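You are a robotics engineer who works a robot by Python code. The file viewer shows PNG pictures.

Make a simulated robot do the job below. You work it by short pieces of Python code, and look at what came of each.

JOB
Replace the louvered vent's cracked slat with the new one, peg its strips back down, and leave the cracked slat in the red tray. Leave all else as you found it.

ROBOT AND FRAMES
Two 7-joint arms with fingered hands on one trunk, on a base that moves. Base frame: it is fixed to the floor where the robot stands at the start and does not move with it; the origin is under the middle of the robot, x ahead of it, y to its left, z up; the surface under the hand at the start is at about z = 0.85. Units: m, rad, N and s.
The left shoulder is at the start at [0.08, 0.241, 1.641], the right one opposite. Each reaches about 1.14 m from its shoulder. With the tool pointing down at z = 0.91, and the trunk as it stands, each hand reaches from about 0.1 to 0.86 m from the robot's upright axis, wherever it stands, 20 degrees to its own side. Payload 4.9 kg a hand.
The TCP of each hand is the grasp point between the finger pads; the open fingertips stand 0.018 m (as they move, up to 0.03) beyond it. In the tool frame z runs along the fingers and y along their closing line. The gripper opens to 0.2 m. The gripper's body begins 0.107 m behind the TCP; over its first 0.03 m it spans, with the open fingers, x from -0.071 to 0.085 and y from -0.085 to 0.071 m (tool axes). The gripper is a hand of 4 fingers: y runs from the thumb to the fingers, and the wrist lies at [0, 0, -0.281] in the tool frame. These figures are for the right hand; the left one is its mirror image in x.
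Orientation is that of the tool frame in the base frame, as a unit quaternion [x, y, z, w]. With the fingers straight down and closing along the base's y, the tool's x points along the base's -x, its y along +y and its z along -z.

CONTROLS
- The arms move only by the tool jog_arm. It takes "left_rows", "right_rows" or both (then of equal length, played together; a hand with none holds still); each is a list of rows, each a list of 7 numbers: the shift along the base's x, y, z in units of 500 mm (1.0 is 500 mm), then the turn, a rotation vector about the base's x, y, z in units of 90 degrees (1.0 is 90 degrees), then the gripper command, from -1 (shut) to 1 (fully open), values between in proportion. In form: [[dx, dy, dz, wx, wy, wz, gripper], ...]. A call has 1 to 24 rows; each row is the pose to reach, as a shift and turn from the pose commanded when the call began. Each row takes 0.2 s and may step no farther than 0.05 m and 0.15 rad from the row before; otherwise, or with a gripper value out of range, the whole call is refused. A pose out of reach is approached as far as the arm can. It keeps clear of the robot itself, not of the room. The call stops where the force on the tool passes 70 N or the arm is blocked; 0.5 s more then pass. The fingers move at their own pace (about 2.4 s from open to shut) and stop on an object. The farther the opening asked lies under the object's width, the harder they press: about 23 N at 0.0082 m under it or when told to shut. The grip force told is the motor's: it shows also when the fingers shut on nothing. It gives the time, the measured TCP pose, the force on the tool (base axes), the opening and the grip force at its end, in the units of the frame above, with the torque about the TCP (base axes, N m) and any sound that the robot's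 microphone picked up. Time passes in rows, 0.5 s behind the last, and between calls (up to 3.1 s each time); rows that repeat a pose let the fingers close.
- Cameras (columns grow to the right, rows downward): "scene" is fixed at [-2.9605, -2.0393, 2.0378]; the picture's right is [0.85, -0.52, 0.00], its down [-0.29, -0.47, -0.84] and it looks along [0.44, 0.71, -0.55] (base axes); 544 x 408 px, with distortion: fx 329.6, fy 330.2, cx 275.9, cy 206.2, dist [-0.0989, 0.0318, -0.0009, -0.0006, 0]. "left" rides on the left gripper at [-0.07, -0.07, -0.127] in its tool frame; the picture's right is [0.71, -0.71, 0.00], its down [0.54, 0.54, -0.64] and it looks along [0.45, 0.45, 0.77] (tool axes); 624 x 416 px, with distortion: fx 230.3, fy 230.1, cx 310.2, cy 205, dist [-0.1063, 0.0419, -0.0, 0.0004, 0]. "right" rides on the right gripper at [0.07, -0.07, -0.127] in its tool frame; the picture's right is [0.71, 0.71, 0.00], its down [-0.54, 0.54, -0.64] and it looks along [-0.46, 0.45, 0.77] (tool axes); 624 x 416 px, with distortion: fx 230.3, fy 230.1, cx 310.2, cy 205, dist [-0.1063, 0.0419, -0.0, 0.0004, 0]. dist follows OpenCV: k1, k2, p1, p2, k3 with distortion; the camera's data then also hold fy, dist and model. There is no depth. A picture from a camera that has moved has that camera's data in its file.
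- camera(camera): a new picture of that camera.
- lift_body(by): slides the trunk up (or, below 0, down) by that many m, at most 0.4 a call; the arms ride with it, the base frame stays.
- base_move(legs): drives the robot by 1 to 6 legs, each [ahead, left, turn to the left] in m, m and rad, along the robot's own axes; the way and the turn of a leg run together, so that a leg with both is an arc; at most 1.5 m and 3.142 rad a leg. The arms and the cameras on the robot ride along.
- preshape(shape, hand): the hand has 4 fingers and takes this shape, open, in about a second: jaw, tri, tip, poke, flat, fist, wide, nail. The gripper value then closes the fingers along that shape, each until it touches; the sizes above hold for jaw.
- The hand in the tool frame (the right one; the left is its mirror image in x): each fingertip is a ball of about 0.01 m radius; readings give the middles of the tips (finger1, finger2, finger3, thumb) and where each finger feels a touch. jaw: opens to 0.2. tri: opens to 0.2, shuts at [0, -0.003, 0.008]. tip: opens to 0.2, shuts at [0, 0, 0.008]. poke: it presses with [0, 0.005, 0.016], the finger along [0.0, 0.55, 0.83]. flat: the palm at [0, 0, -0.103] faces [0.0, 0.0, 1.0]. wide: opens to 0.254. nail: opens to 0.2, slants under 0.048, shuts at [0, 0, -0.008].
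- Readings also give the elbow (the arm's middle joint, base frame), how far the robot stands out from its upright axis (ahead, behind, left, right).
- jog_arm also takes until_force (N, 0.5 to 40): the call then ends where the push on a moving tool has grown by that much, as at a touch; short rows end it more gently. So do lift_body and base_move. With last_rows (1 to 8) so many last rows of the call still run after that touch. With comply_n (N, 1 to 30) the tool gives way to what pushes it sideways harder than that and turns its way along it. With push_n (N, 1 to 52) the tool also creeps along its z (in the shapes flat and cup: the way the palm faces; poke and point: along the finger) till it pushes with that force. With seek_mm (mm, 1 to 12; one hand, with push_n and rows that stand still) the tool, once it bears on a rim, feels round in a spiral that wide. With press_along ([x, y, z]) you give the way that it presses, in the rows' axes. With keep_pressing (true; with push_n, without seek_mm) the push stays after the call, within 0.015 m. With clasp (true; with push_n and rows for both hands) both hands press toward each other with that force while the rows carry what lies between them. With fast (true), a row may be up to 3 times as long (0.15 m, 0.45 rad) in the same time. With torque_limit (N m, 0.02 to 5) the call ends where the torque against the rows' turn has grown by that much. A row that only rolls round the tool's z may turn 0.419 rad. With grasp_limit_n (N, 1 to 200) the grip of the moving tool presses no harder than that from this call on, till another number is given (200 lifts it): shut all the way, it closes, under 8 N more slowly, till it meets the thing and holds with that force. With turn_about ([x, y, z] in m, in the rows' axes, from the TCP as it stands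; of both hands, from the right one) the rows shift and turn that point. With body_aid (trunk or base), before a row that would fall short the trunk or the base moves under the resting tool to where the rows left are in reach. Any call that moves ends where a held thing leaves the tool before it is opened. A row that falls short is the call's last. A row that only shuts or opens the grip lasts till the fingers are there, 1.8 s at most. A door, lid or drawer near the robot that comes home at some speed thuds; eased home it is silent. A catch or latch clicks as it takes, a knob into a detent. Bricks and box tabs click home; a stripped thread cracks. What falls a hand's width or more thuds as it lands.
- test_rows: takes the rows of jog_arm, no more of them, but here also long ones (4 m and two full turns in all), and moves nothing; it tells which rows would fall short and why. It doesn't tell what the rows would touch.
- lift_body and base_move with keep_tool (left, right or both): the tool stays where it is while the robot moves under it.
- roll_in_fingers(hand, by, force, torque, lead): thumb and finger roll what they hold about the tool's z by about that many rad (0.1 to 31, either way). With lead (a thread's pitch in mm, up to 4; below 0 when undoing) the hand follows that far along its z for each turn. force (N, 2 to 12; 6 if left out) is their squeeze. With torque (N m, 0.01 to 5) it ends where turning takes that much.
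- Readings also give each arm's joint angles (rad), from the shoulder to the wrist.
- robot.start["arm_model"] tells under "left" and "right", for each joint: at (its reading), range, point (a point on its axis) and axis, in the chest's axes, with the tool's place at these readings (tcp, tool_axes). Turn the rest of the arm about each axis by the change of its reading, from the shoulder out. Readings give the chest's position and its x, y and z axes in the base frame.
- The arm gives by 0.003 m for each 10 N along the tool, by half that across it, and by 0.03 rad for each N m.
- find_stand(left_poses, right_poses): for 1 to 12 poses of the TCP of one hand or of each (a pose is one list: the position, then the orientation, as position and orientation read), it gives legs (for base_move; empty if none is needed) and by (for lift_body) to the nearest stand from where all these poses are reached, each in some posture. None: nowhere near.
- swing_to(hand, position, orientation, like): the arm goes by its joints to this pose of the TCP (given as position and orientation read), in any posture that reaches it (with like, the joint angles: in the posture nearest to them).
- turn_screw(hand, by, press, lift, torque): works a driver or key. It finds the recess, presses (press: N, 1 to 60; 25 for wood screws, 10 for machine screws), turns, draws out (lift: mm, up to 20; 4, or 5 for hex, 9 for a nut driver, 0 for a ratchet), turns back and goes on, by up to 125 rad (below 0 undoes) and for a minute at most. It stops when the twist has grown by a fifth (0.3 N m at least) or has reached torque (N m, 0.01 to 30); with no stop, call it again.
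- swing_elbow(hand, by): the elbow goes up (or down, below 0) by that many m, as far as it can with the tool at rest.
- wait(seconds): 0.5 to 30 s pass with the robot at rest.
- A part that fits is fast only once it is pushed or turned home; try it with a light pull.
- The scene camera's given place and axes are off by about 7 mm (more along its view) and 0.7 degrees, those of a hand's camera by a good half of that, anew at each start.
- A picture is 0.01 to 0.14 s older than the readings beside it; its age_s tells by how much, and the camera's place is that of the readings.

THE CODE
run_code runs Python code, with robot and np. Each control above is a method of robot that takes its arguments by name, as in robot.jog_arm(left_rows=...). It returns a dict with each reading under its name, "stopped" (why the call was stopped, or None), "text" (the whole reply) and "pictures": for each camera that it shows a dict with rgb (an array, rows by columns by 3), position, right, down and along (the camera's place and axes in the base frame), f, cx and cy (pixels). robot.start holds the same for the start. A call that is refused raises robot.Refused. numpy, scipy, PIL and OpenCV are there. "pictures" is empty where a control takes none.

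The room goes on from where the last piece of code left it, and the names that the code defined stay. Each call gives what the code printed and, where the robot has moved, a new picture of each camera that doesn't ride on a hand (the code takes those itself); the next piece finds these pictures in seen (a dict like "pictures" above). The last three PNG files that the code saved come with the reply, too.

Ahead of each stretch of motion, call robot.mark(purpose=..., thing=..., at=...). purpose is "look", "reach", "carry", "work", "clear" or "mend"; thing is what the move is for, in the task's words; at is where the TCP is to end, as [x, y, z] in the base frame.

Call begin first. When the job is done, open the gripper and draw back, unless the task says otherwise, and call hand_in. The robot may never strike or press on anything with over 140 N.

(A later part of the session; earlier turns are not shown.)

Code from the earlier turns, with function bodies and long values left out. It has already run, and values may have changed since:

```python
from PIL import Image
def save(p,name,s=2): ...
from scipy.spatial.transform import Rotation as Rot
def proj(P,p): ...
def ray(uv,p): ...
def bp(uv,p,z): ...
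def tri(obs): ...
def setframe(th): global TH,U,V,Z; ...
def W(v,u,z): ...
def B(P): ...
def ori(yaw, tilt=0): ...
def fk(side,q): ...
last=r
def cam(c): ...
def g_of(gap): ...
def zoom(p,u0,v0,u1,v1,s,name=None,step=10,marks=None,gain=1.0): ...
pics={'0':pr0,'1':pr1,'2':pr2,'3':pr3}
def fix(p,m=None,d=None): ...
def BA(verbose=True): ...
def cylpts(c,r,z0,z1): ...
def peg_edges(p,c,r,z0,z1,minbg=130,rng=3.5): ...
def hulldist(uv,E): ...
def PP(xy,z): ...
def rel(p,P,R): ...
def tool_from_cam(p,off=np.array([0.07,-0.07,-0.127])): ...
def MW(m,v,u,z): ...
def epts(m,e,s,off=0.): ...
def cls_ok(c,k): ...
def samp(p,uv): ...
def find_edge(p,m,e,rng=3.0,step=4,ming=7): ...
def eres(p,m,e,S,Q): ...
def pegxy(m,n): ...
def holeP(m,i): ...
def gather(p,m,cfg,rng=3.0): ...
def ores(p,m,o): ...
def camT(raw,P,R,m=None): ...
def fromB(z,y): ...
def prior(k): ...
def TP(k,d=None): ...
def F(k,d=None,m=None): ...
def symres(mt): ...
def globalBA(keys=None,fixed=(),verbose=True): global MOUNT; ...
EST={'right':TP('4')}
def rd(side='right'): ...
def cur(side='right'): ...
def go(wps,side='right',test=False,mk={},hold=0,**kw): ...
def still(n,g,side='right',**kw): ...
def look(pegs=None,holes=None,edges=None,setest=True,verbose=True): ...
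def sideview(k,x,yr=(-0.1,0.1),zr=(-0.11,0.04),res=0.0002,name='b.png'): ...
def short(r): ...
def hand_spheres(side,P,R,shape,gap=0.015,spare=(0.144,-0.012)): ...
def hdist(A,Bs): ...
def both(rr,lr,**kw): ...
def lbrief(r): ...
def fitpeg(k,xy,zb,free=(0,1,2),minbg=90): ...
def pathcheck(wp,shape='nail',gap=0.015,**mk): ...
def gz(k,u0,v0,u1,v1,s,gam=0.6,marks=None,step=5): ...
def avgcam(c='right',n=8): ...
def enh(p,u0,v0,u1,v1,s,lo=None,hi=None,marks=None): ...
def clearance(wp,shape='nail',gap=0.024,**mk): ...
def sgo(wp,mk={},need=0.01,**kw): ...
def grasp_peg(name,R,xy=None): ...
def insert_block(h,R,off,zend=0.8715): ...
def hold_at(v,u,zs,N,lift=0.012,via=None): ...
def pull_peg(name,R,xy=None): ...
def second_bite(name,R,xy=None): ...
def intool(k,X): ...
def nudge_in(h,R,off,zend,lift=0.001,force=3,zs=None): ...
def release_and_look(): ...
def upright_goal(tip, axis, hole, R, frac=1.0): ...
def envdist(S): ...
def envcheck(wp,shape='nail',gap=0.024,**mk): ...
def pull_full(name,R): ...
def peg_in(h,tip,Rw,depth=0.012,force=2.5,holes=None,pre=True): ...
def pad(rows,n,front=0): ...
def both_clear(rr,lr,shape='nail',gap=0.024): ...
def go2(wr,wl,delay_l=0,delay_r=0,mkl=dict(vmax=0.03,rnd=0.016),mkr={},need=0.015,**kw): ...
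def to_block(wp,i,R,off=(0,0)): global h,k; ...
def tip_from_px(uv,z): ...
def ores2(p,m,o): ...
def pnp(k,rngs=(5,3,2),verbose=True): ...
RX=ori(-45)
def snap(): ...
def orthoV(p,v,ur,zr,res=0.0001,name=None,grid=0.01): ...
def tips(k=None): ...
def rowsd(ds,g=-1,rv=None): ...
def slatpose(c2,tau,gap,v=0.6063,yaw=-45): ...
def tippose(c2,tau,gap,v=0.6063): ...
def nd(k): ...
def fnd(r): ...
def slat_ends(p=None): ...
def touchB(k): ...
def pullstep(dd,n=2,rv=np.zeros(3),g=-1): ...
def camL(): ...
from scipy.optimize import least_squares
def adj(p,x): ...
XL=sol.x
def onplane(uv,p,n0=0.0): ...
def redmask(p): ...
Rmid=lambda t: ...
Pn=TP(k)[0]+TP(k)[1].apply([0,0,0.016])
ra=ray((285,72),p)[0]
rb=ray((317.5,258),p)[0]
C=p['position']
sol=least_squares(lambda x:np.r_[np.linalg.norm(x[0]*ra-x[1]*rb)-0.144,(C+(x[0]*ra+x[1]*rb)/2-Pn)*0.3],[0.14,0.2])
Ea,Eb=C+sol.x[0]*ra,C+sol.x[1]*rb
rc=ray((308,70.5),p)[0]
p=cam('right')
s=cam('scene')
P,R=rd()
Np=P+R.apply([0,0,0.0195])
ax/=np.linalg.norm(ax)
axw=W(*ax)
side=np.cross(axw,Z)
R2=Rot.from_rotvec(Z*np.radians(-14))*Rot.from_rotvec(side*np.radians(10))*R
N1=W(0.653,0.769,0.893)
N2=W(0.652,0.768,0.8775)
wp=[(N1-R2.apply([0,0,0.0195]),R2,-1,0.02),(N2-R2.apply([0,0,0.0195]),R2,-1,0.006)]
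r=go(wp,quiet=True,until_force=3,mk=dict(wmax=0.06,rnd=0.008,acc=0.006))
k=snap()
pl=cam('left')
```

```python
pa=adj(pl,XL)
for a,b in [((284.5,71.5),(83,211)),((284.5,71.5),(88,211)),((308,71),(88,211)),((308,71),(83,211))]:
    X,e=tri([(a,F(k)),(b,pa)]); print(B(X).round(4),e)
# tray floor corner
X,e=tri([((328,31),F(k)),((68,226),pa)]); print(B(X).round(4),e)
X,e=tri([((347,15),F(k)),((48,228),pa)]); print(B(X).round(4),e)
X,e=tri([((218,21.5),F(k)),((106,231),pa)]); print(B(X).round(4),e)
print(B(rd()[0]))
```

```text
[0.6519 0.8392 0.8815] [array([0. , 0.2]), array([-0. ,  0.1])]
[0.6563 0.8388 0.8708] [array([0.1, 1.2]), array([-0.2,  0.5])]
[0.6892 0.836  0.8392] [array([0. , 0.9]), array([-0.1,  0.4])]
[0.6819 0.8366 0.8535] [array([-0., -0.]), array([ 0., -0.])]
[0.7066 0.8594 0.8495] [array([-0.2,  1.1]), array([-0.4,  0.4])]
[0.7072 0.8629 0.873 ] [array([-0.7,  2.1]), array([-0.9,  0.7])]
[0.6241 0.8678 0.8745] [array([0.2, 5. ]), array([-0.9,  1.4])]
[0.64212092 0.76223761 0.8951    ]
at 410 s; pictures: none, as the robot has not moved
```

```python
P,R=cur()
r=go([(P-Z*0.0045,R,-1,0.003)],quiet=True,until_force=2); short(r)
k=snap(); save(pics[k],'b.png',1)
P,R=cur()
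robot.mark(purpose='clear',thing='cracked slat in the red tray',at=(P+Z*0.05).tolist())
r=still(1,g_of(0.022),quiet=True,grasp_limit_n=200); short(r)
k=snap(); save(pics[k],'a.png',2)
pl=cam('left'); zoom(pl,20,80,160,250,6,'l.png',step=20)
```

```text
t 410.9 stopped in row 2 (right hand): the force on the tool changed by as much as was asked; the commanded pose now lies on the row's line, as far along as the tool got z 0.8949 F [-0.4 -0.6  0.9] T [-0.02  0.   -0.02] gap 0.0026 15.1 ['right_fingertips: [[0.0107, 0.0, 0.0084], [0.0009, 0.0075, 0.0069], [-0.0122, 0.0, 0.0099], [-0.0001, -0.0089, 0.0067]]', 'right_touch: [-, -, [-0.0076, 0.0007, 0.0143], -]']
t 412.2 None z 0.8981 F [0.6 0.5 4. ] T [-0.15  0.22 -0.01] gap 0.0221 0.1 ['right_fingertips: [[0.0202, 0.0003, 0.0076], [-0.0005, 0.0203, 0.0086], [-0.0186, 0.0013, 0.0069], [-0.0003, -0.0209, 0.0083]]', 'right_touch: [-, -, [-0.0447, -0.0012, -0.0011], -]']
at 412 s; pictures: scene, b.png, a.png, l.png
```

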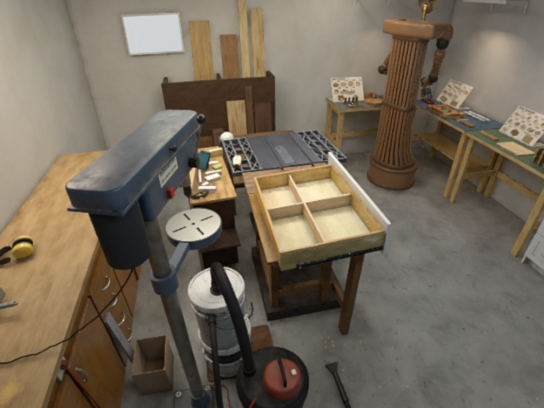

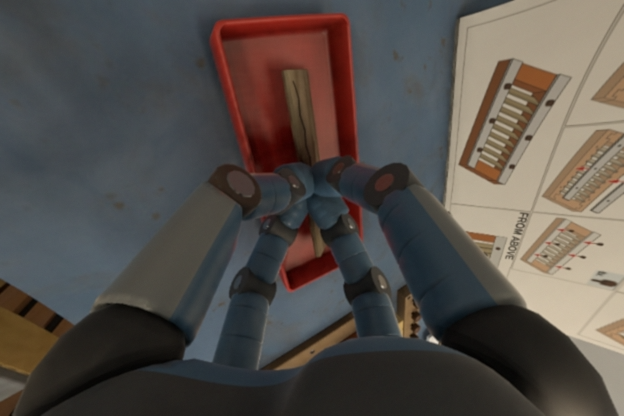

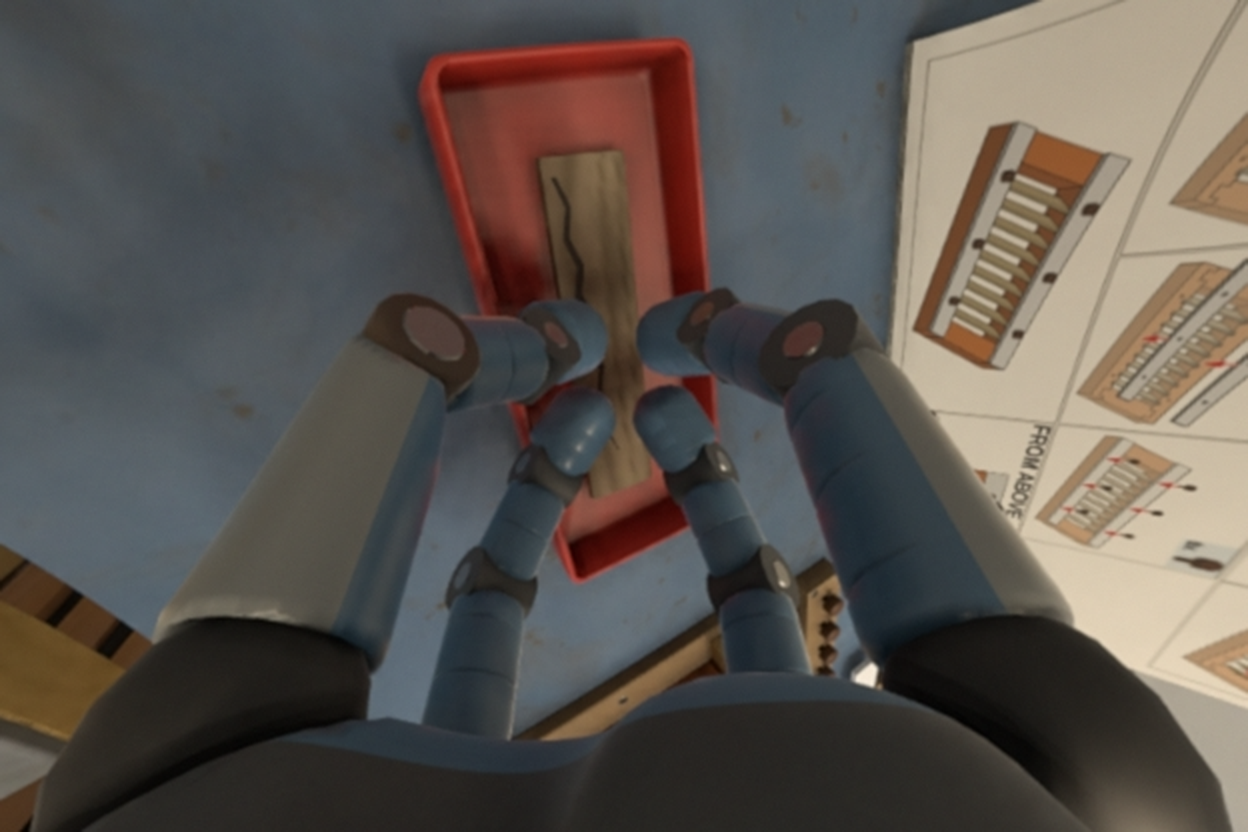

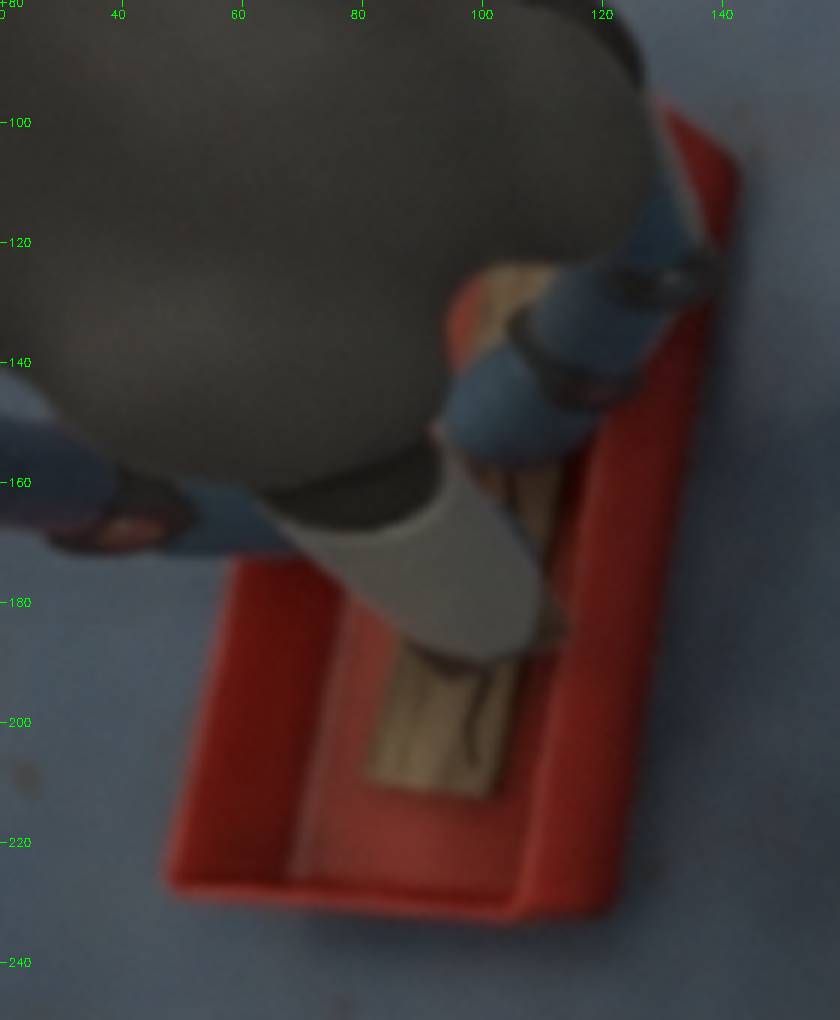

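```python
kT=k
for kk in pics:
    try:
        p=F(kk)
    except Exception as e:
        continue
    uv=proj(W(0.58,0.04,0.88),p)
    if 10<uv[0]<614 and 10<uv[1]<406:
        print(kk,uv.round(),B(p['position']).round(3),pics[kk]['rgb'].shape)
```

```text
0 [391.  50.] [ 0.641 -0.012  1.135] (416, 624, 3)
3 [190. 299.] [0.453 0.514 1.098] (416, 624, 3)
4 [170. 332.] [0.458 0.518 1.033] (416, 624, 3)
5 [169. 338.] [0.456 0.517 1.023] (416, 624, 3)
6 [172. 330.] [0.455 0.518 1.03 ] (416, 624, 3)
10 [176. 325.] [0.459 0.519 1.046] (416, 624, 3)
11 [168. 339.] [0.456 0.519 1.022] (416, 624, 3)
12 [170. 333.] [0.454 0.52  1.024] (416, 624, 3)
13 [169. 336.] [0.456 0.518 1.029] (416, 624, 3)
14 [169. 336.] [0.455 0.518 1.029] (416, 624, 3)
15 [172. 331.] [0.456 0.519 1.035] (416, 624, 3)
16 [ 58. 274.] [0.732 0.404 1.031] (416, 624, 3)
17 [ 37. 294.] [0.735 0.402 1.006] (416, 624, 3)
18 [ 32. 299.] [0.735 0.404 1.001] (416, 624, 3)
19 [ 25. 307.] [0.734 0.405 0.993] (416, 624, 3)
20 [196. 317.] [0.458 0.418 1.034] (416, 624, 3)
21 [193. 323.] [0.456 0.42  1.022] (416, 624, 3)
22 [195. 318.] [0.455 0.419 1.029] (416, 624, 3)
23 [196. 316.] [0.455 0.42  1.032] (416, 624, 3)
24 [196. 315.] [0.456 0.418 1.034] (416, 624, 3)
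25 [ 50. 297.] [0.734 0.438 1.016] (416, 624, 3)
26 [ 32. 316.] [0.734 0.44  0.994] (416, 624, 3)
27 [ 75. 270.] [0.624 0.416 1.036] (416, 624, 3)
28 [ 73. 275.] [0.622 0.419 1.032] (416, 624, 3)
29 [ 77. 271.] [0.622 0.418 1.036] (416, 624, 3)
30 [ 57. 307.] [0.733 0.476 1.018] (416, 624, 3)
31 [ 45. 316.] [0.735 0.475 1.007] (416, 624, 3)
32 [ 48. 317.] [0.733 0.476 1.007] (416, 624, 3)
33 [ 48. 317.] [0.733 0.476 1.007] (416, 624, 3)
34 [ 55. 311.] [0.732 0.478 1.015] (416, 624, 3)
35 [ 46. 318.] [0.743 0.47  1.018] (416, 624, 3)
36 [ 33. 329.] [0.744 0.47  1.005] (416, 624, 3)
37 [ 33. 330.] [0.744 0.47  1.005] (416, 624, 3)
38 [329. 351.] [0.722 0.541 1.033] (416, 624, 3)
39 [329. 352.] [0.722 0.542 1.034] (416, 624, 3)
40 [ 64. 316.] [0.737 0.512 1.021] (416, 624, 3)
41 [ 53. 324.] [0.73  0.512 1.012] (416, 624, 3)
42 [ 37. 339.] [0.736 0.512 0.993] (416, 624, 3)
43 [ 36. 339.] [0.736 0.512 0.993] (416, 624, 3)
44 [ 99. 225.] [0.425 0.252 1.036] (416, 624, 3)
45 [103. 224.] [0.427 0.248 1.034] (416, 624, 3)
60 [ 89. 257.] [0.622 0.418 1.053] (416, 624, 3)
61 [ 73. 279.] [0.622 0.422 1.029] (416, 624, 3)
62 [ 79. 272.] [0.622 0.423 1.039] (416, 624, 3)
63 [ 79. 272.] [0.622 0.423 1.039] (416, 624, 3)
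at 412 s; pictures: none, as the robot has not moved
```

```python
save(pics['0'],'a.png',2); save(pics['44'],'b.png',2); save(pics['71'],'c.png',2)
for kk in ['0','44','71','72']: print(kk,B(F(kk)['position']),B(F(kk)['along']))
```

```text
0 [ 0.6405295  -0.01220049  1.13521405] [ 0.28351638  0.57430856 -0.76797665]
44 [0.42475196 0.25162438 1.03558384] [ 0.64486938  0.00733712 -0.76425758]
71 [0.42705087 0.3575398  1.05031069] [ 0.64166656  0.00221855 -0.76698051]
72 [0.42669173 0.3545472  1.02935193] [ 0.64084336  0.00395671 -0.76766147]
at 412 s; pictures: a.png, b.png, c.png
```

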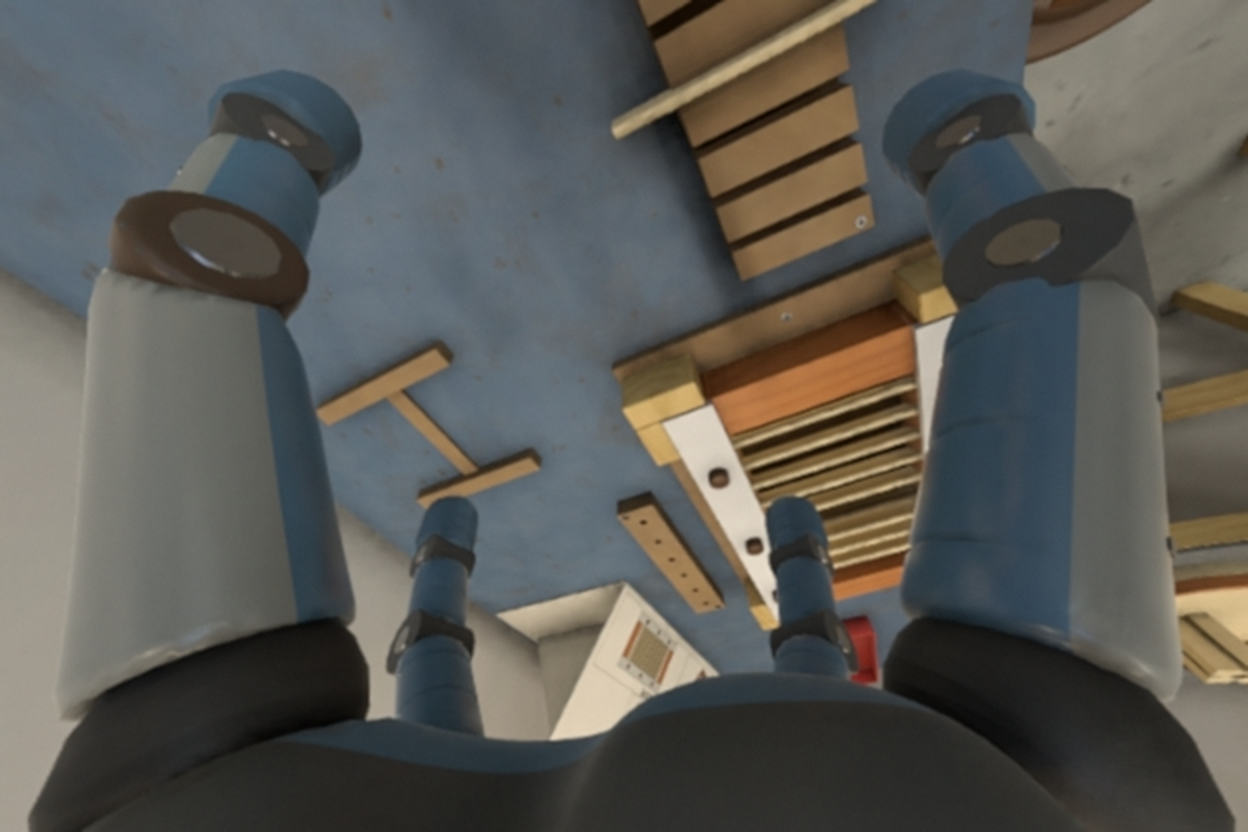

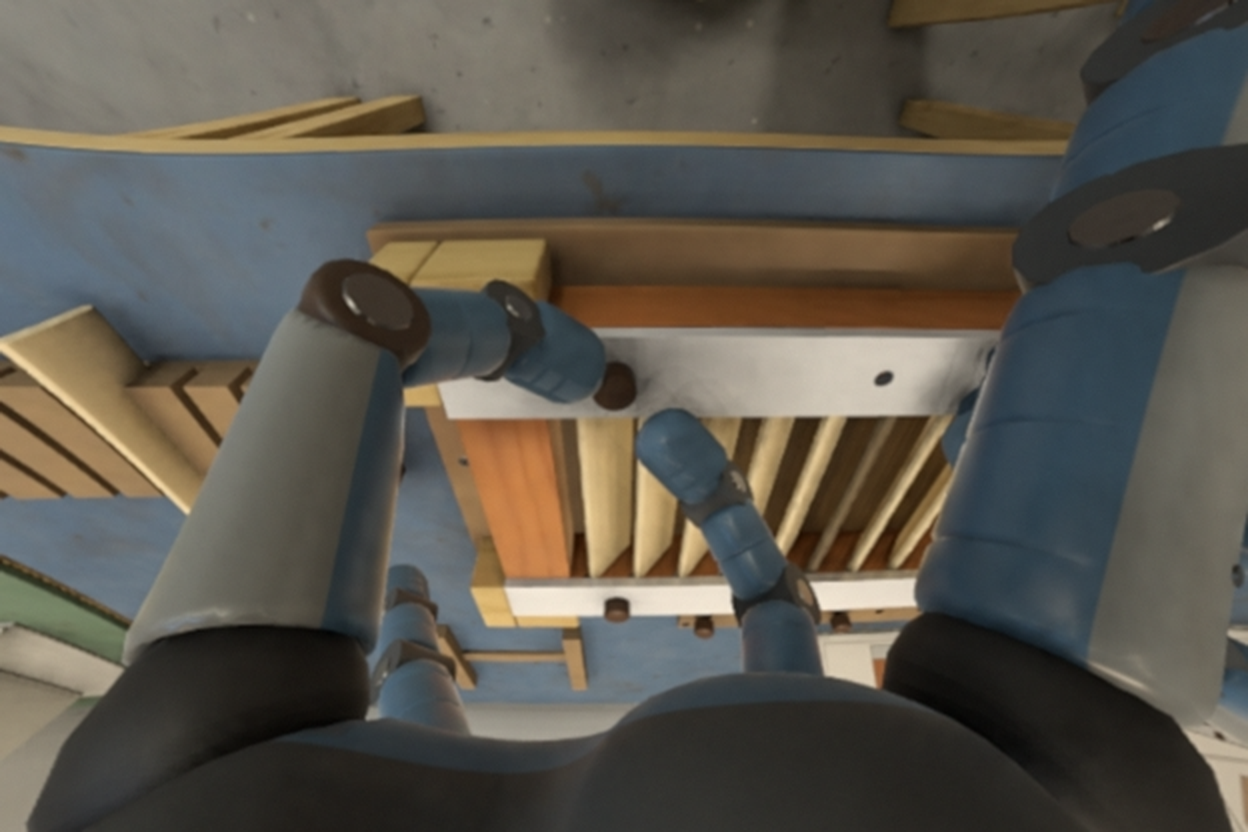

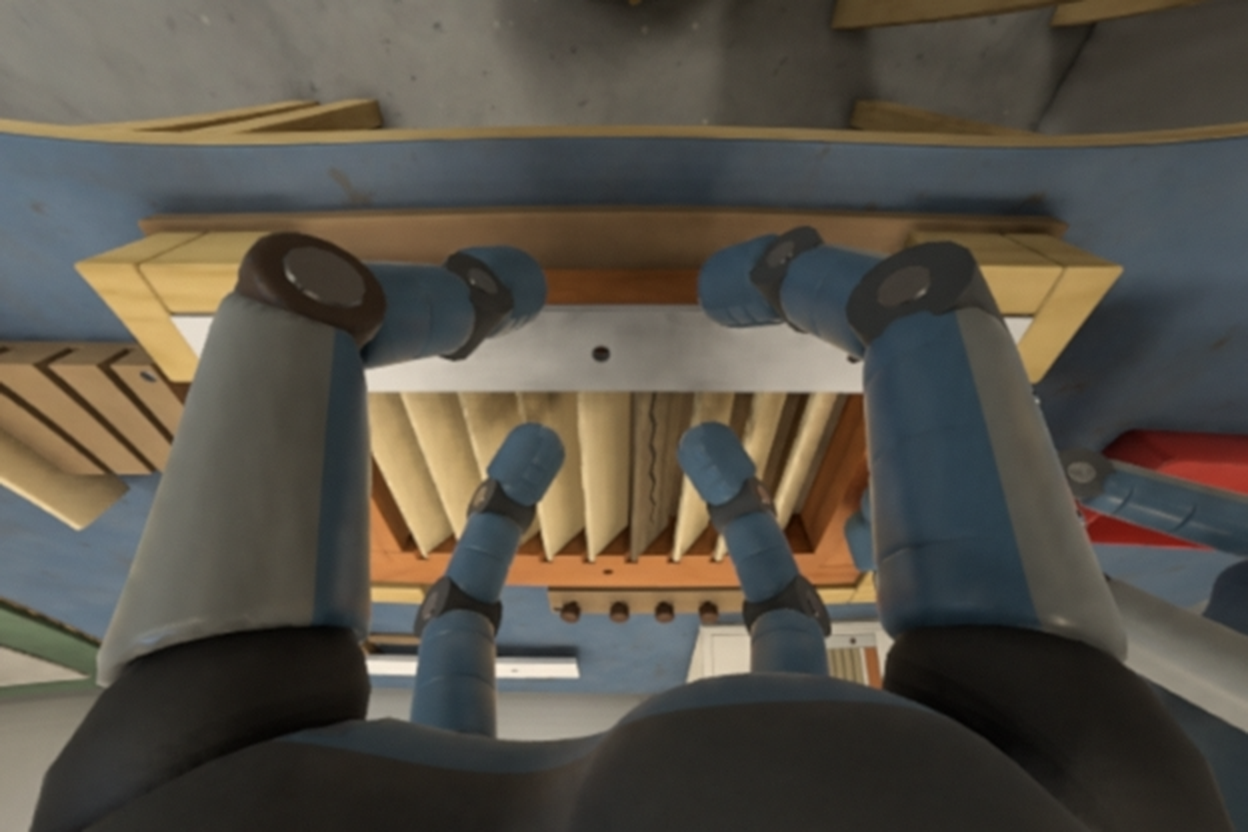

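```python
zoom(F('0'),295,0,455,100,7,'a.png',step=10)
zoom(F('44'),0,140,130,270,8,'b.png',step=10)
zoom(F('71'),0,160,110,280,8,'c.png',step=10)
```

```text
at 412 s; pictures: a.png, b.png, c.png
```

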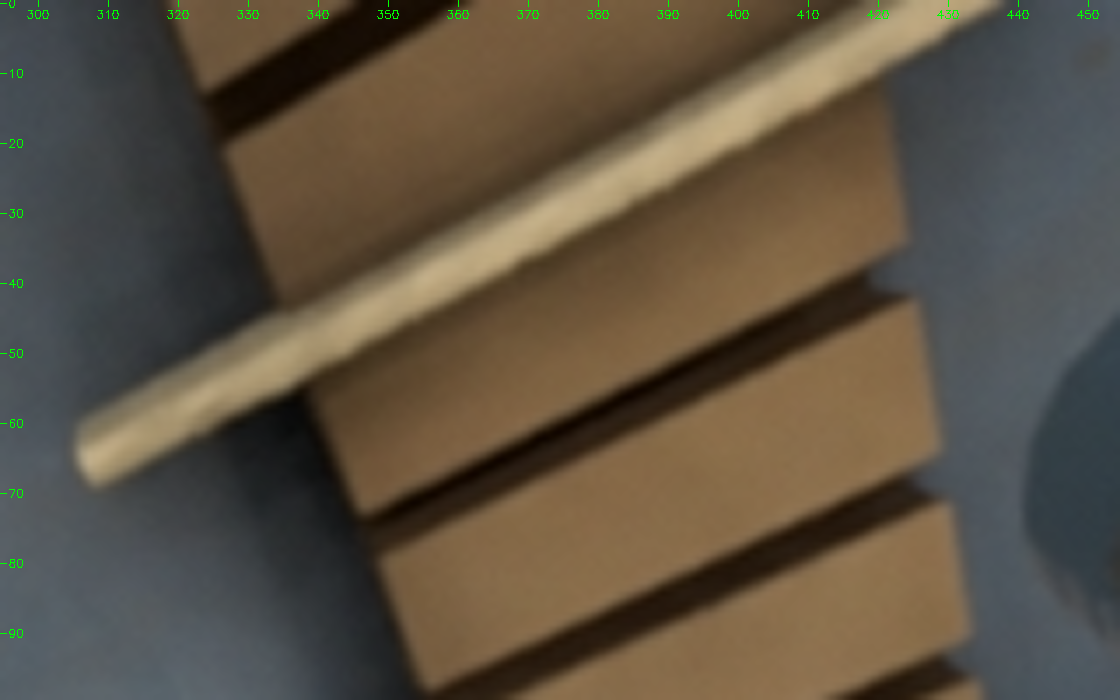

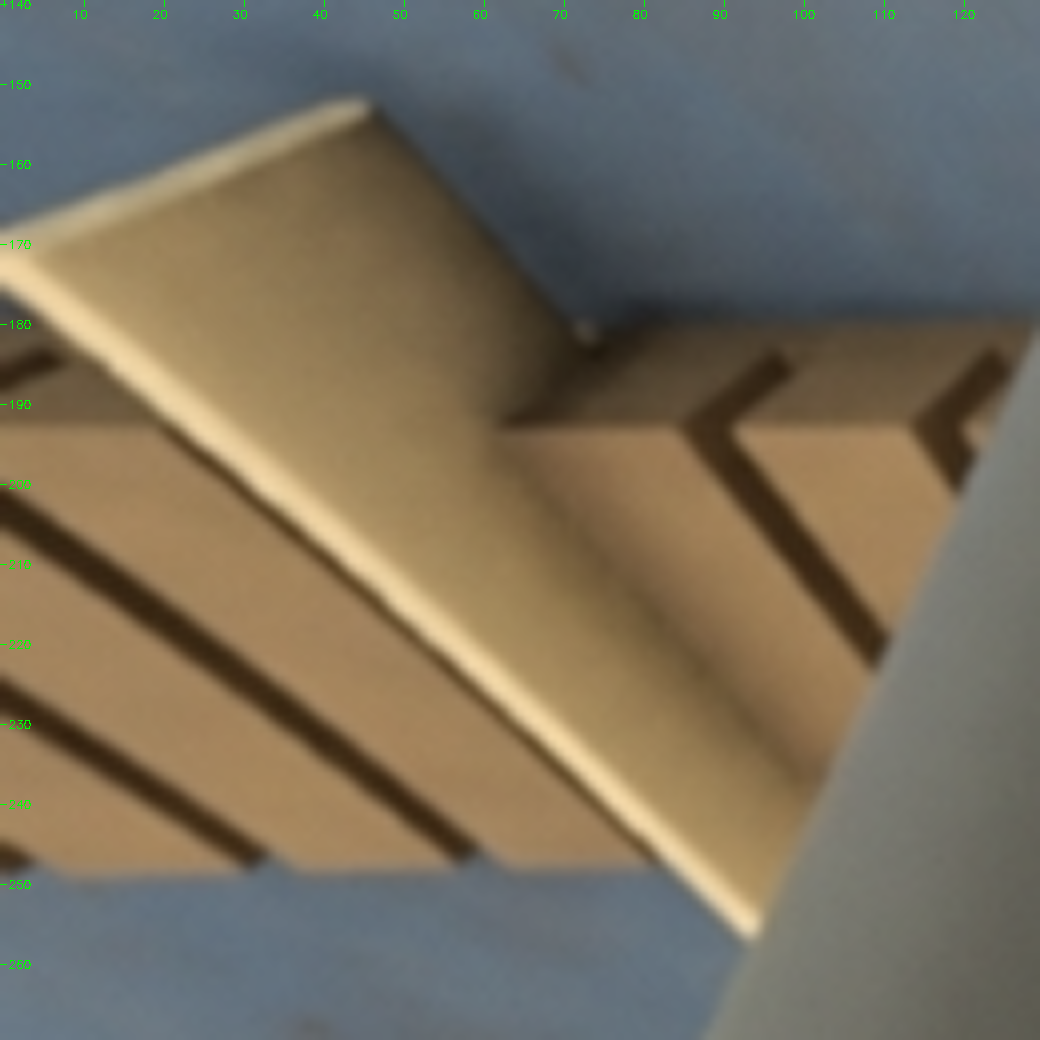

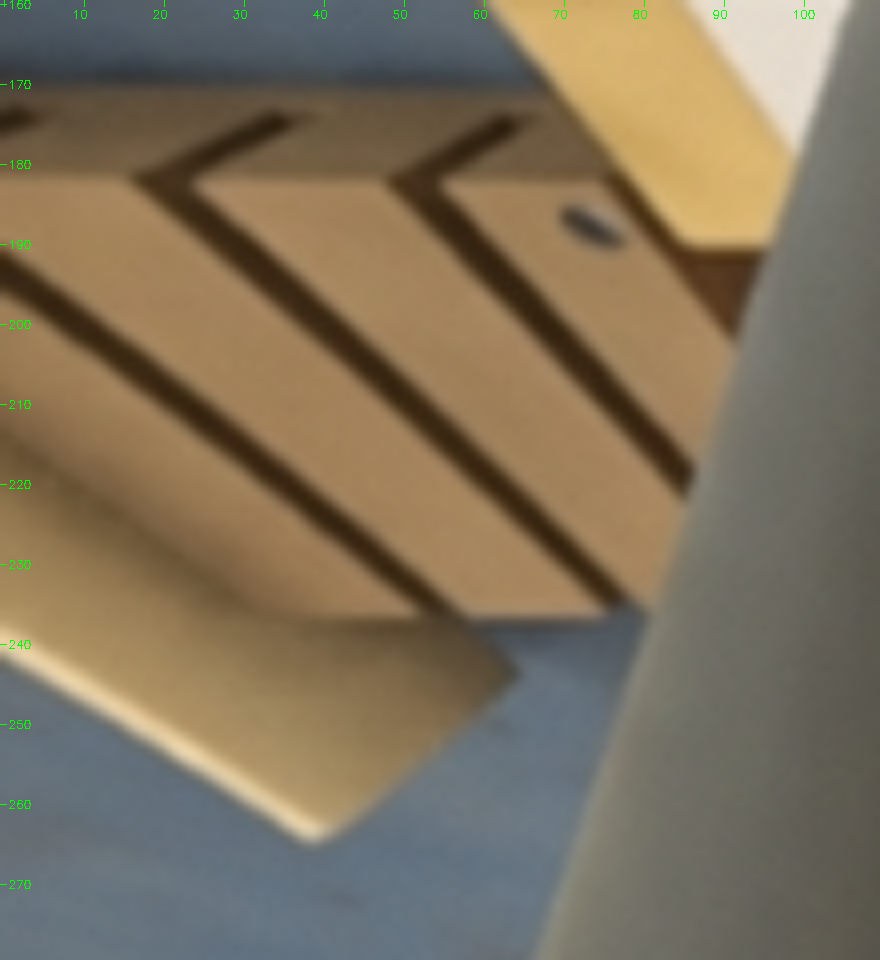

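```python
X,e=tri([((307.5,65.5),F('0')),((38.5,263.7),F('71'))]); print('far top',B(X).round(4),e)
def onu(uv,p,u):
    d=ray(uv,p)[0]; t=(u-p['position']@U)/(d@U); return B(p['position']+d*t)
u0=B(X)[1]
for nm,uv,kk in [('far bottom',(64.8,243.6),'71'),('far top +u',(40.5,264),'71'),('near bottom',(46,153),'44'),('near top',(4,171.5),'44'),('rack top near',(61.5,193),'44'),('far top44',(94.5,256),'44')]:
    print(nm,onu(uv,F(kk),u0+0.0025).round(4))
for uv in [(307.5,65.5),(430,0)]: print(B(bp(uv,F('0'),B(X)[2])))
X2,e=tri([((430.5,111),F('0')),((73.5,188),F('71'))]); print('screw',B(X2).round(4),e)
for uv in [(346,73),(424.5,34),(349,79.5),(425.5,42.5),(327,21),(323.5,13)]: print(B(bp(uv,F('0'),B(X2)[2])).round(4))
zoom(F(kT),255,60,340,260,5,'a.png')
```

```text
far top [0.6575 0.017  0.8893] [array([-0.3,  0.6]), array([-0.6, -0.3])]
far bottom [0.6586 0.0195 0.857 ]
far top +u [0.6584 0.0195 0.8896]
near bottom [0.5121 0.0195 0.8577]
near top [0.5127 0.0195 0.8888]
rack top near [0.5458 0.0195 0.8717]
far top44 [0.6166 0.0195 0.8909]
[0.65694079 0.01664625 0.88931556]
[0.54348951 0.01765541 0.88931556]
screw [0.5525 0.12   0.8737] [array([-0.2,  0.2]), array([-0.2, -0.1])]
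[0.6257 0.0421 0.8737]
[0.5456 0.0425 0.8737]
[0.6252 0.0493 0.8737]
[0.5459 0.0499 0.8737]
[ 0.6252 -0.0066  0.8737]
[ 0.6257 -0.0135  0.8737]
at 412 s; pictures: a.png
```

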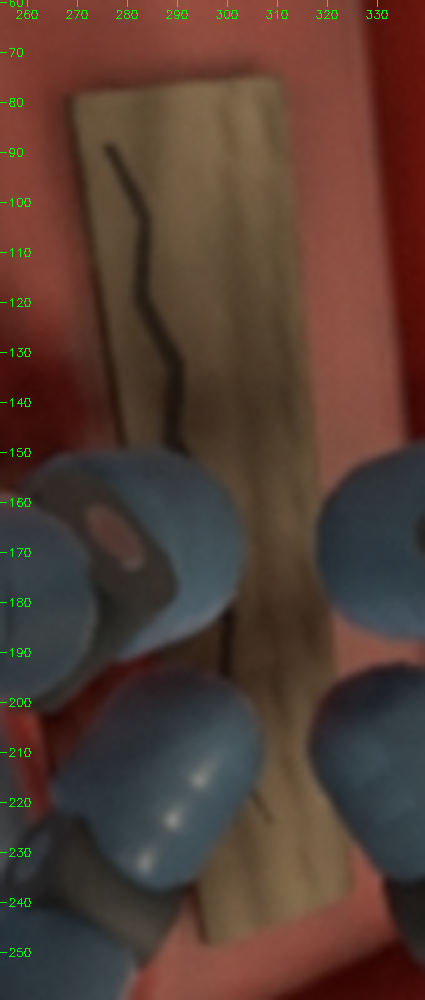

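```python
P,R=rd(); EST['right']=(P,R)
print(B((RX*R.inv()).as_rotvec())*180/np.pi)
G28=g_of(0.028); G22=g_of(0.022)
wp=[(P+Z*0.04,R,G22,0.03),(W(0.61,0.62,0.975),R*Rot.from_rotvec((R.inv()*RX).as_rotvec()*0.3),G28),(W(0.59,0.15,0.975),RX,G28),(W(0.5853,0.0172,0.96),RX,G28),(W(0.5853,0.0172,0.922),RX,G28,0.02)]
go(wp,test=True)
print(envcheck(wp,shape='jaw',gap=0.028), clearance(wp,'jaw',0.028))
```

```text
[-32.09925868  13.64675898  97.1343295 ]
23 rows every row is in reach
{'blkF1': 0.095, 'blkF1b': 0.074, 'blkF0': 0.107, 'blkF0b': 0.084, 'vent': 0.049, 'pegblock': 0.157, 'base': 0.089, 'bench': 0.018, 'card': 0.181} 0.1224
at 412 s; pictures: scene
```

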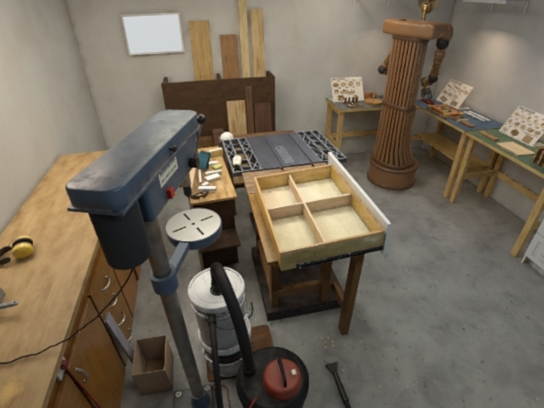

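```python
robot.mark(purpose='reach',thing='new slat',at=W(0.5853,0.0172,0.8935).tolist())
r=go(wp,quiet=True,grasp_limit_n=200); short(r)
k=snap(); save(pics[k],'a.png',2); print(B(TP(k)[0]),B(rd()[0]),last['right_joints'] if 'right_joints' in last else [x for x in last])
```

```text
t 417.2 None z 0.9203 F [ 0.2 -0.7  0.5] T [ 0.01 -0.01 -0.02] gap 0.0263 0.1 ['right_fingertips: [[0.0232, -0.0002, 0.0078], [-0.0005, 0.0239, 0.0078], [-0.025, -0.0011, 0.009], [0.0, -0.0234, 0.0076]]']
[0.58528416 0.01752439 0.92056343] [0.58395773 0.01802392 0.9203    ] ['stopped', 'text', 't', 'left_position', 'left_orientation', 'left_ft_force', 'left_ft_torque', 'left_finger_gap', 'left_finger_force', 'left_shape', 'left_fingertips', 'left_joint angles', 'left_elbow', 'right_position', 'right_orientation', 'right_ft_force', 'right_ft_torque', 'right_finger_gap', 'right_finger_force', 'right_shape', 'right_fingertips', 'right_joint angles', 'right_elbow', "right joints allow a turn about the tool's z of", 'trunk travel left (down, up)', 'robot x, y, heading', 'stands out', 'chest position', 'chest axes', 'stops so far', 'pictures']
at 417 s; pictures: scene, a.png
```

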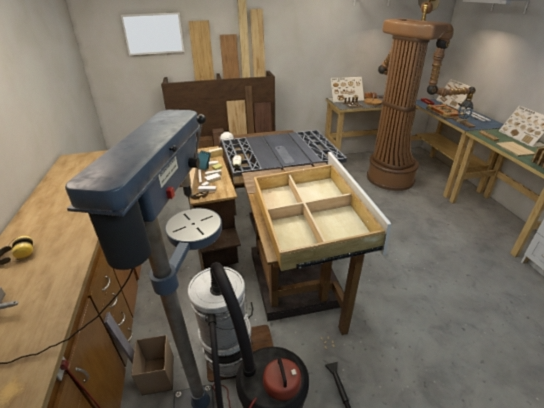

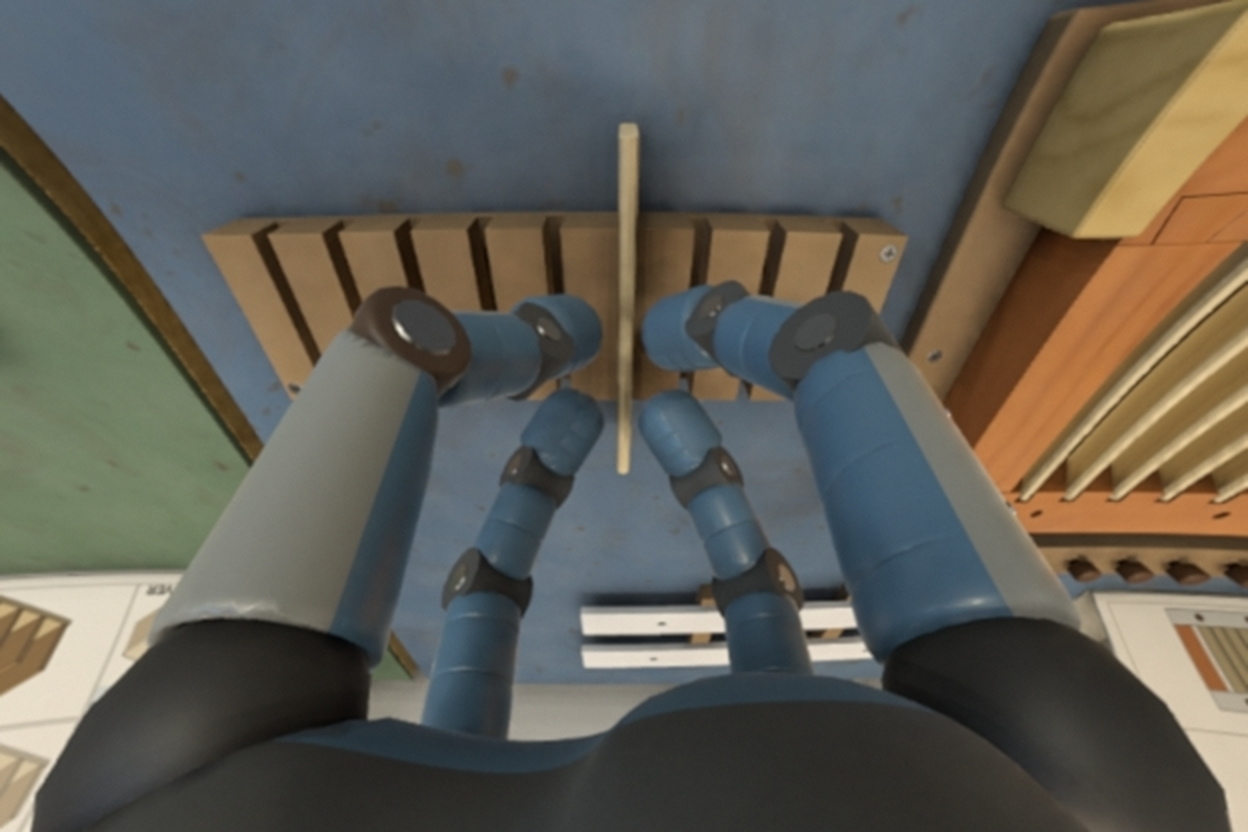

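```python
kA=k
im1=zoom(pics[k],300,54,328,84,16,step=5); im2=zoom(pics[k],298,214,326,244,16,step=5)
Image.fromarray(np.hstack([im1,im2])).save('a.png')
X3=B(X2); print(proj(X2,F(k)))
for q in [(0.5125,0.017,0.8893),(0.5125,0.017,0.857),(0.658,0.017,0.8893)]: print(q,proj(W(*q),F(k)))
zoom(pics[k],435,118,455,136,20,'b.png',step=5)
```

```text
[441.84280111 127.30927636]
(0.5125, 0.017, 0.8893) [309.94150439  69.30700848]
(0.5125, 0.017, 0.857) [309.62682923  62.19845445]
(0.658, 0.017, 0.8893) [309.11277391 236.24152233]
at 417 s; pictures: a.png, b.png
```

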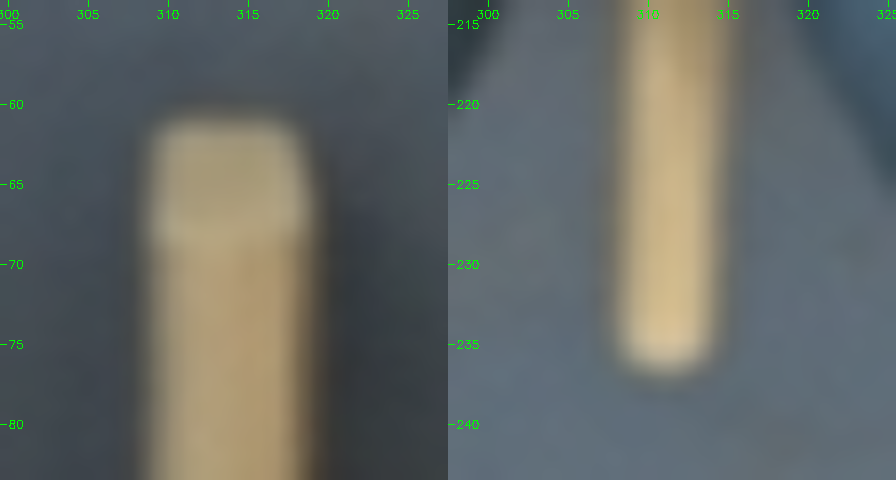

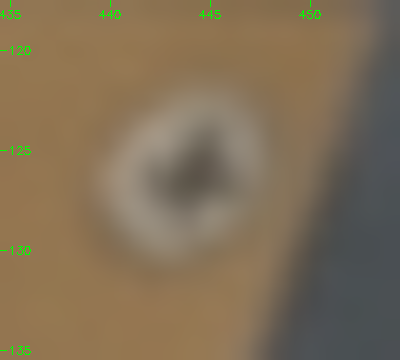

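```python
a=bp((313.8,68.5),F(k),0.8893); b=bp((311.1,236.6),F(k),0.8893); print(B(a),B(b),np.linalg.norm(a-b))
P,R=TP(k); EST['right']=(P,R); print(B((R*RX.inv()).as_rotvec())*180/np.pi)
T=np.array(last['right_fingertips']); print(B(P+R.apply(T)).round(4), B(P+R.apply(T)).mean(0))
c=(a+b)/2; yaw=np.degrees(np.arctan2(B(b-a)[1],B(b-a)[0])); print(B(c),yaw)
Rg=ori(-45+yaw)
Pg=c.copy(); Pg[2]=0.8935
r=go([(Pg+Z*0.012,Rg,G28,0.012),(Pg,Rg,G22,0.006)],quiet=True,until_force=3,mk=dict(rnd=0.006,acc=0.006)); short(r)
k=snap(); save(pics[k],'a.png',2); print(B(TP(k)[0]),B(rd()[0]))
```

```text
[0.51204574 0.01930571 0.8893    ] [0.65852349 0.0189591  0.8893    ] 0.14647815822597182
[0.32449923 0.36446277 0.39283901]
[[ 5.686e-01  3.370e-02  9.130e-01]
 [ 6.024e-01  3.420e-02  9.127e-01]
 [ 6.023e-01 -8.000e-04  9.114e-01]
 [ 5.688e-01  9.000e-04  9.130e-01]] [0.5855017  0.01702364 0.91250892]
[0.58528461 0.0191324  0.8893    ] -0.1355794839260675
t 419.6 None z 0.893 F [-0.3 -0.1  0.8] T [ 0.04 -0.02 -0.04] gap 0.0213 0.1 ['right_fingertips: [[0.0213, -0.0003, 0.0087], [-0.0004, 0.0218, 0.0089], [-0.0211, -0.0004, 0.0082], [-0.0002, -0.0215, 0.0085]]']
[0.58462991 0.01688943 0.89314868] [0.58373741 0.01710661 0.893     ]
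at 420 s; pictures: scene, a.png
```

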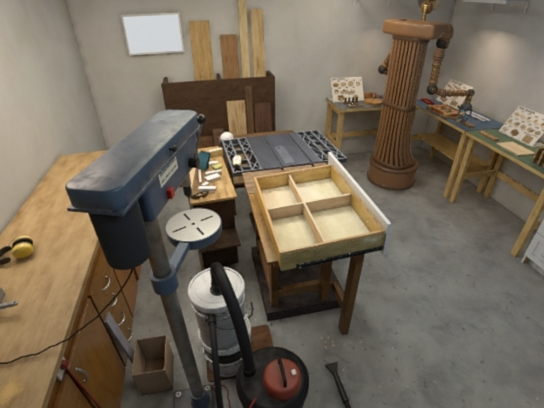

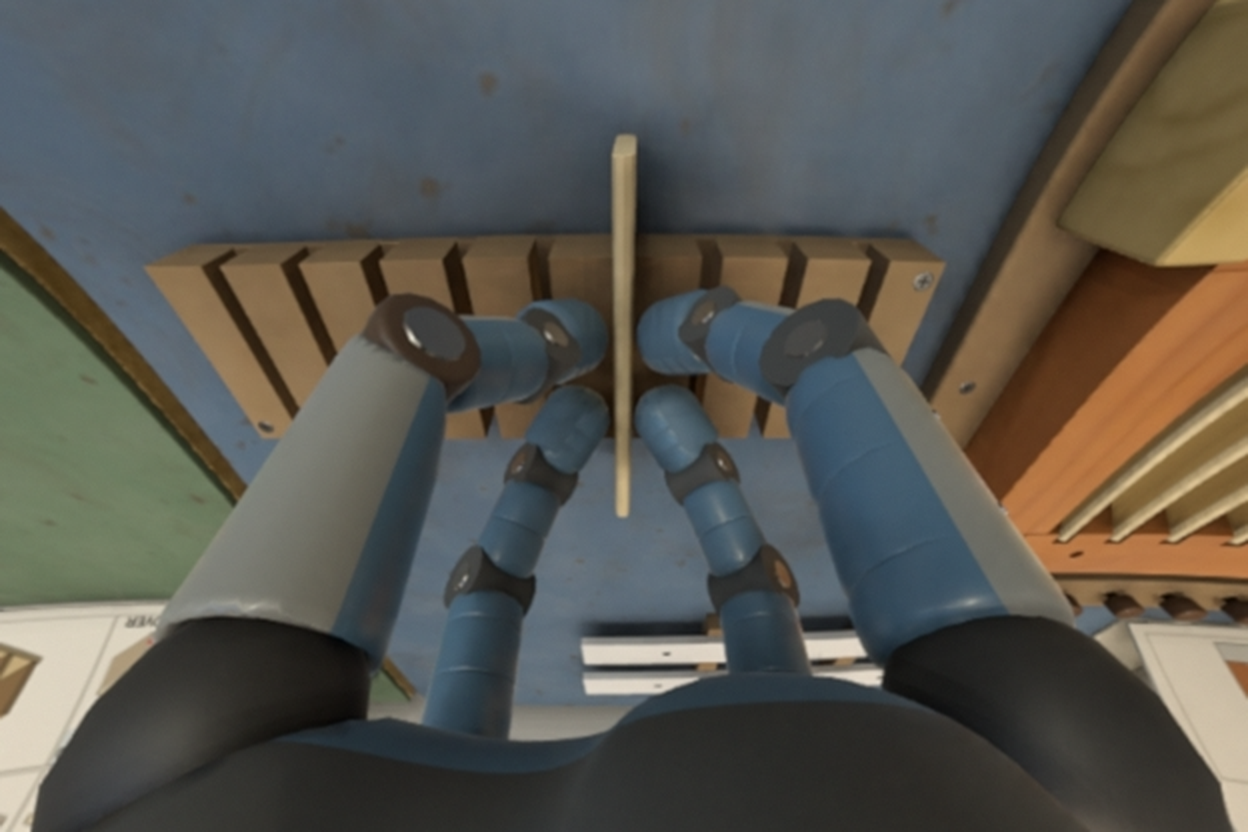

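```python
kB=k
im1=zoom(pics[k],298,60,326,90,16,step=5); im2=zoom(pics[k],297,236,325,266,16,step=5)
Image.fromarray(np.hstack([im1,im2])).save('a.png')
```

```text
at 420 s; pictures: a.png
```

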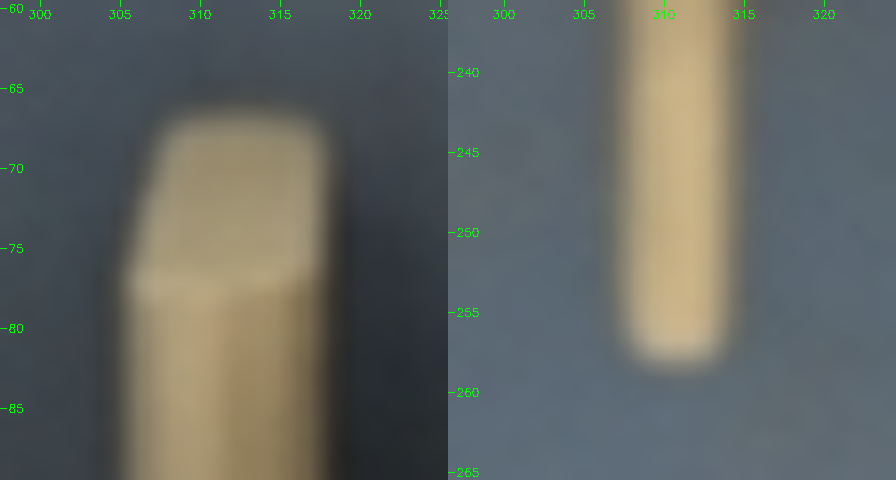

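```python
for nm,ua,ub in [('near top',(313.8,68.5),(311.6,77.3)),('near bot',(313.6,61),(312.7,66.7)),('far top',(311.1,236.6),(310.8,258.3))]:
    X,e=tri([(ua,F(kA)),(ub,F(kB))]); print(nm,B(X).round(4),e,intool(kB,X))
a=bp((311.6,77.3),F(kB),0.8893); b=bp((310.8,258.3),F(kB),0.8893); print(B(a),B(b),np.linalg.norm(a-b))
g=(pics[kB]['rgb'].astype(float)/255)**2.2
for row in (78,90,110,240,250):
    pr=g[row-1:row+2,298:326,0].mean(0); print(row,(pr*100).round().astype(int))
print(np.linalg.norm(bp((305.5,77.5),F(kB),0.8893)-bp((317.7,77.5),F(kB),0.8893)),np.linalg.norm(bp((307.6,250),F(kB),0.8893)-bp((314,250),F(kB),0.8893)))
```

```text
near top [0.5118 0.0185 0.8889] [array([-1.3, -0.5]), array([1.5, 0.6])] [ 52.4 -50.5   4.1]
near bot [0.5119 0.0193 0.8536] [array([-0.8, -0.2]), array([0.9, 0.3])] [ 52.9 -50.   39.4]
far top [0.6616 0.018  0.8863] [array([-1. , -0.1]), array([1.1, 0.1])] [-53.4  55.4   7. ]
[0.51149912 0.01775991 0.8893    ] [0.65740159 0.01696827 0.8893    ] 0.14590461918962702
78 [ 5  5  5  4  4  4  4  9 26 39 44 46 47 45 41 40 40 36 27 18  6  2  2  2
  2  2  2  3]
90 [ 4  4  4  4  4  4  4  7 18 28 36 39 39 36 31 29 28 25 19 13  4  1  1  1
  1  1  1  2]
110 [ 3  3  3  3  3  3  2  5 14 25 35 38 39 36 31 30 29 23 16  7  1  0  0  0
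  1  1  1  1]
240 [10 10 10 10 10 10 10 10 11 16 30 45 54 58 56 46 27 15 11 10 10 10 10 10
  9 10  9 10]
250 [11 11 11 11 10 10 10 10 11 18 33 46 54 58 58 47 27 14 11 10 10 10 10 10
 10 10 10 10]
0.00609509491790639 0.005520619155923339
at 420 s; pictures: none, as the robot has not moved
```

```python
r=still(1,-1,quiet=True,grasp_limit_n=12); short(r)
k=snap(); save(pics[k],'a.png',2); print(B(TP(k)[0]))
im1=zoom(pics[k],298,60,326,90,16,step=5); im2=zoom(pics[k],297,236,325,266,16,step=5)
Image.fromarray(np.hstack([im1,im2])).save('b.png')
```

```text
t 420.5 None z 0.8929 F [ 0.3  0.1 -0.3] T [ 0.01 -0.02  0.02] gap 0.0118 11.7 ['right_fingertips: [[0.0145, 0.0012, 0.008], [0.0012, 0.0154, 0.0079], [-0.014, -0.0014, 0.0079], [-0.0003, -0.015, 0.0074]]', 'right_touch: [[0.0098, -0.0054, 0.0086], [-0.0055, 0.0087, 0.0085], [-0.0076, 0.0058, 0.0072], [0.0061, -0.0096, 0.0085]]']
[0.58438769 0.0170282  0.89305719]
at 421 s; pictures: scene, a.png, b.png
```

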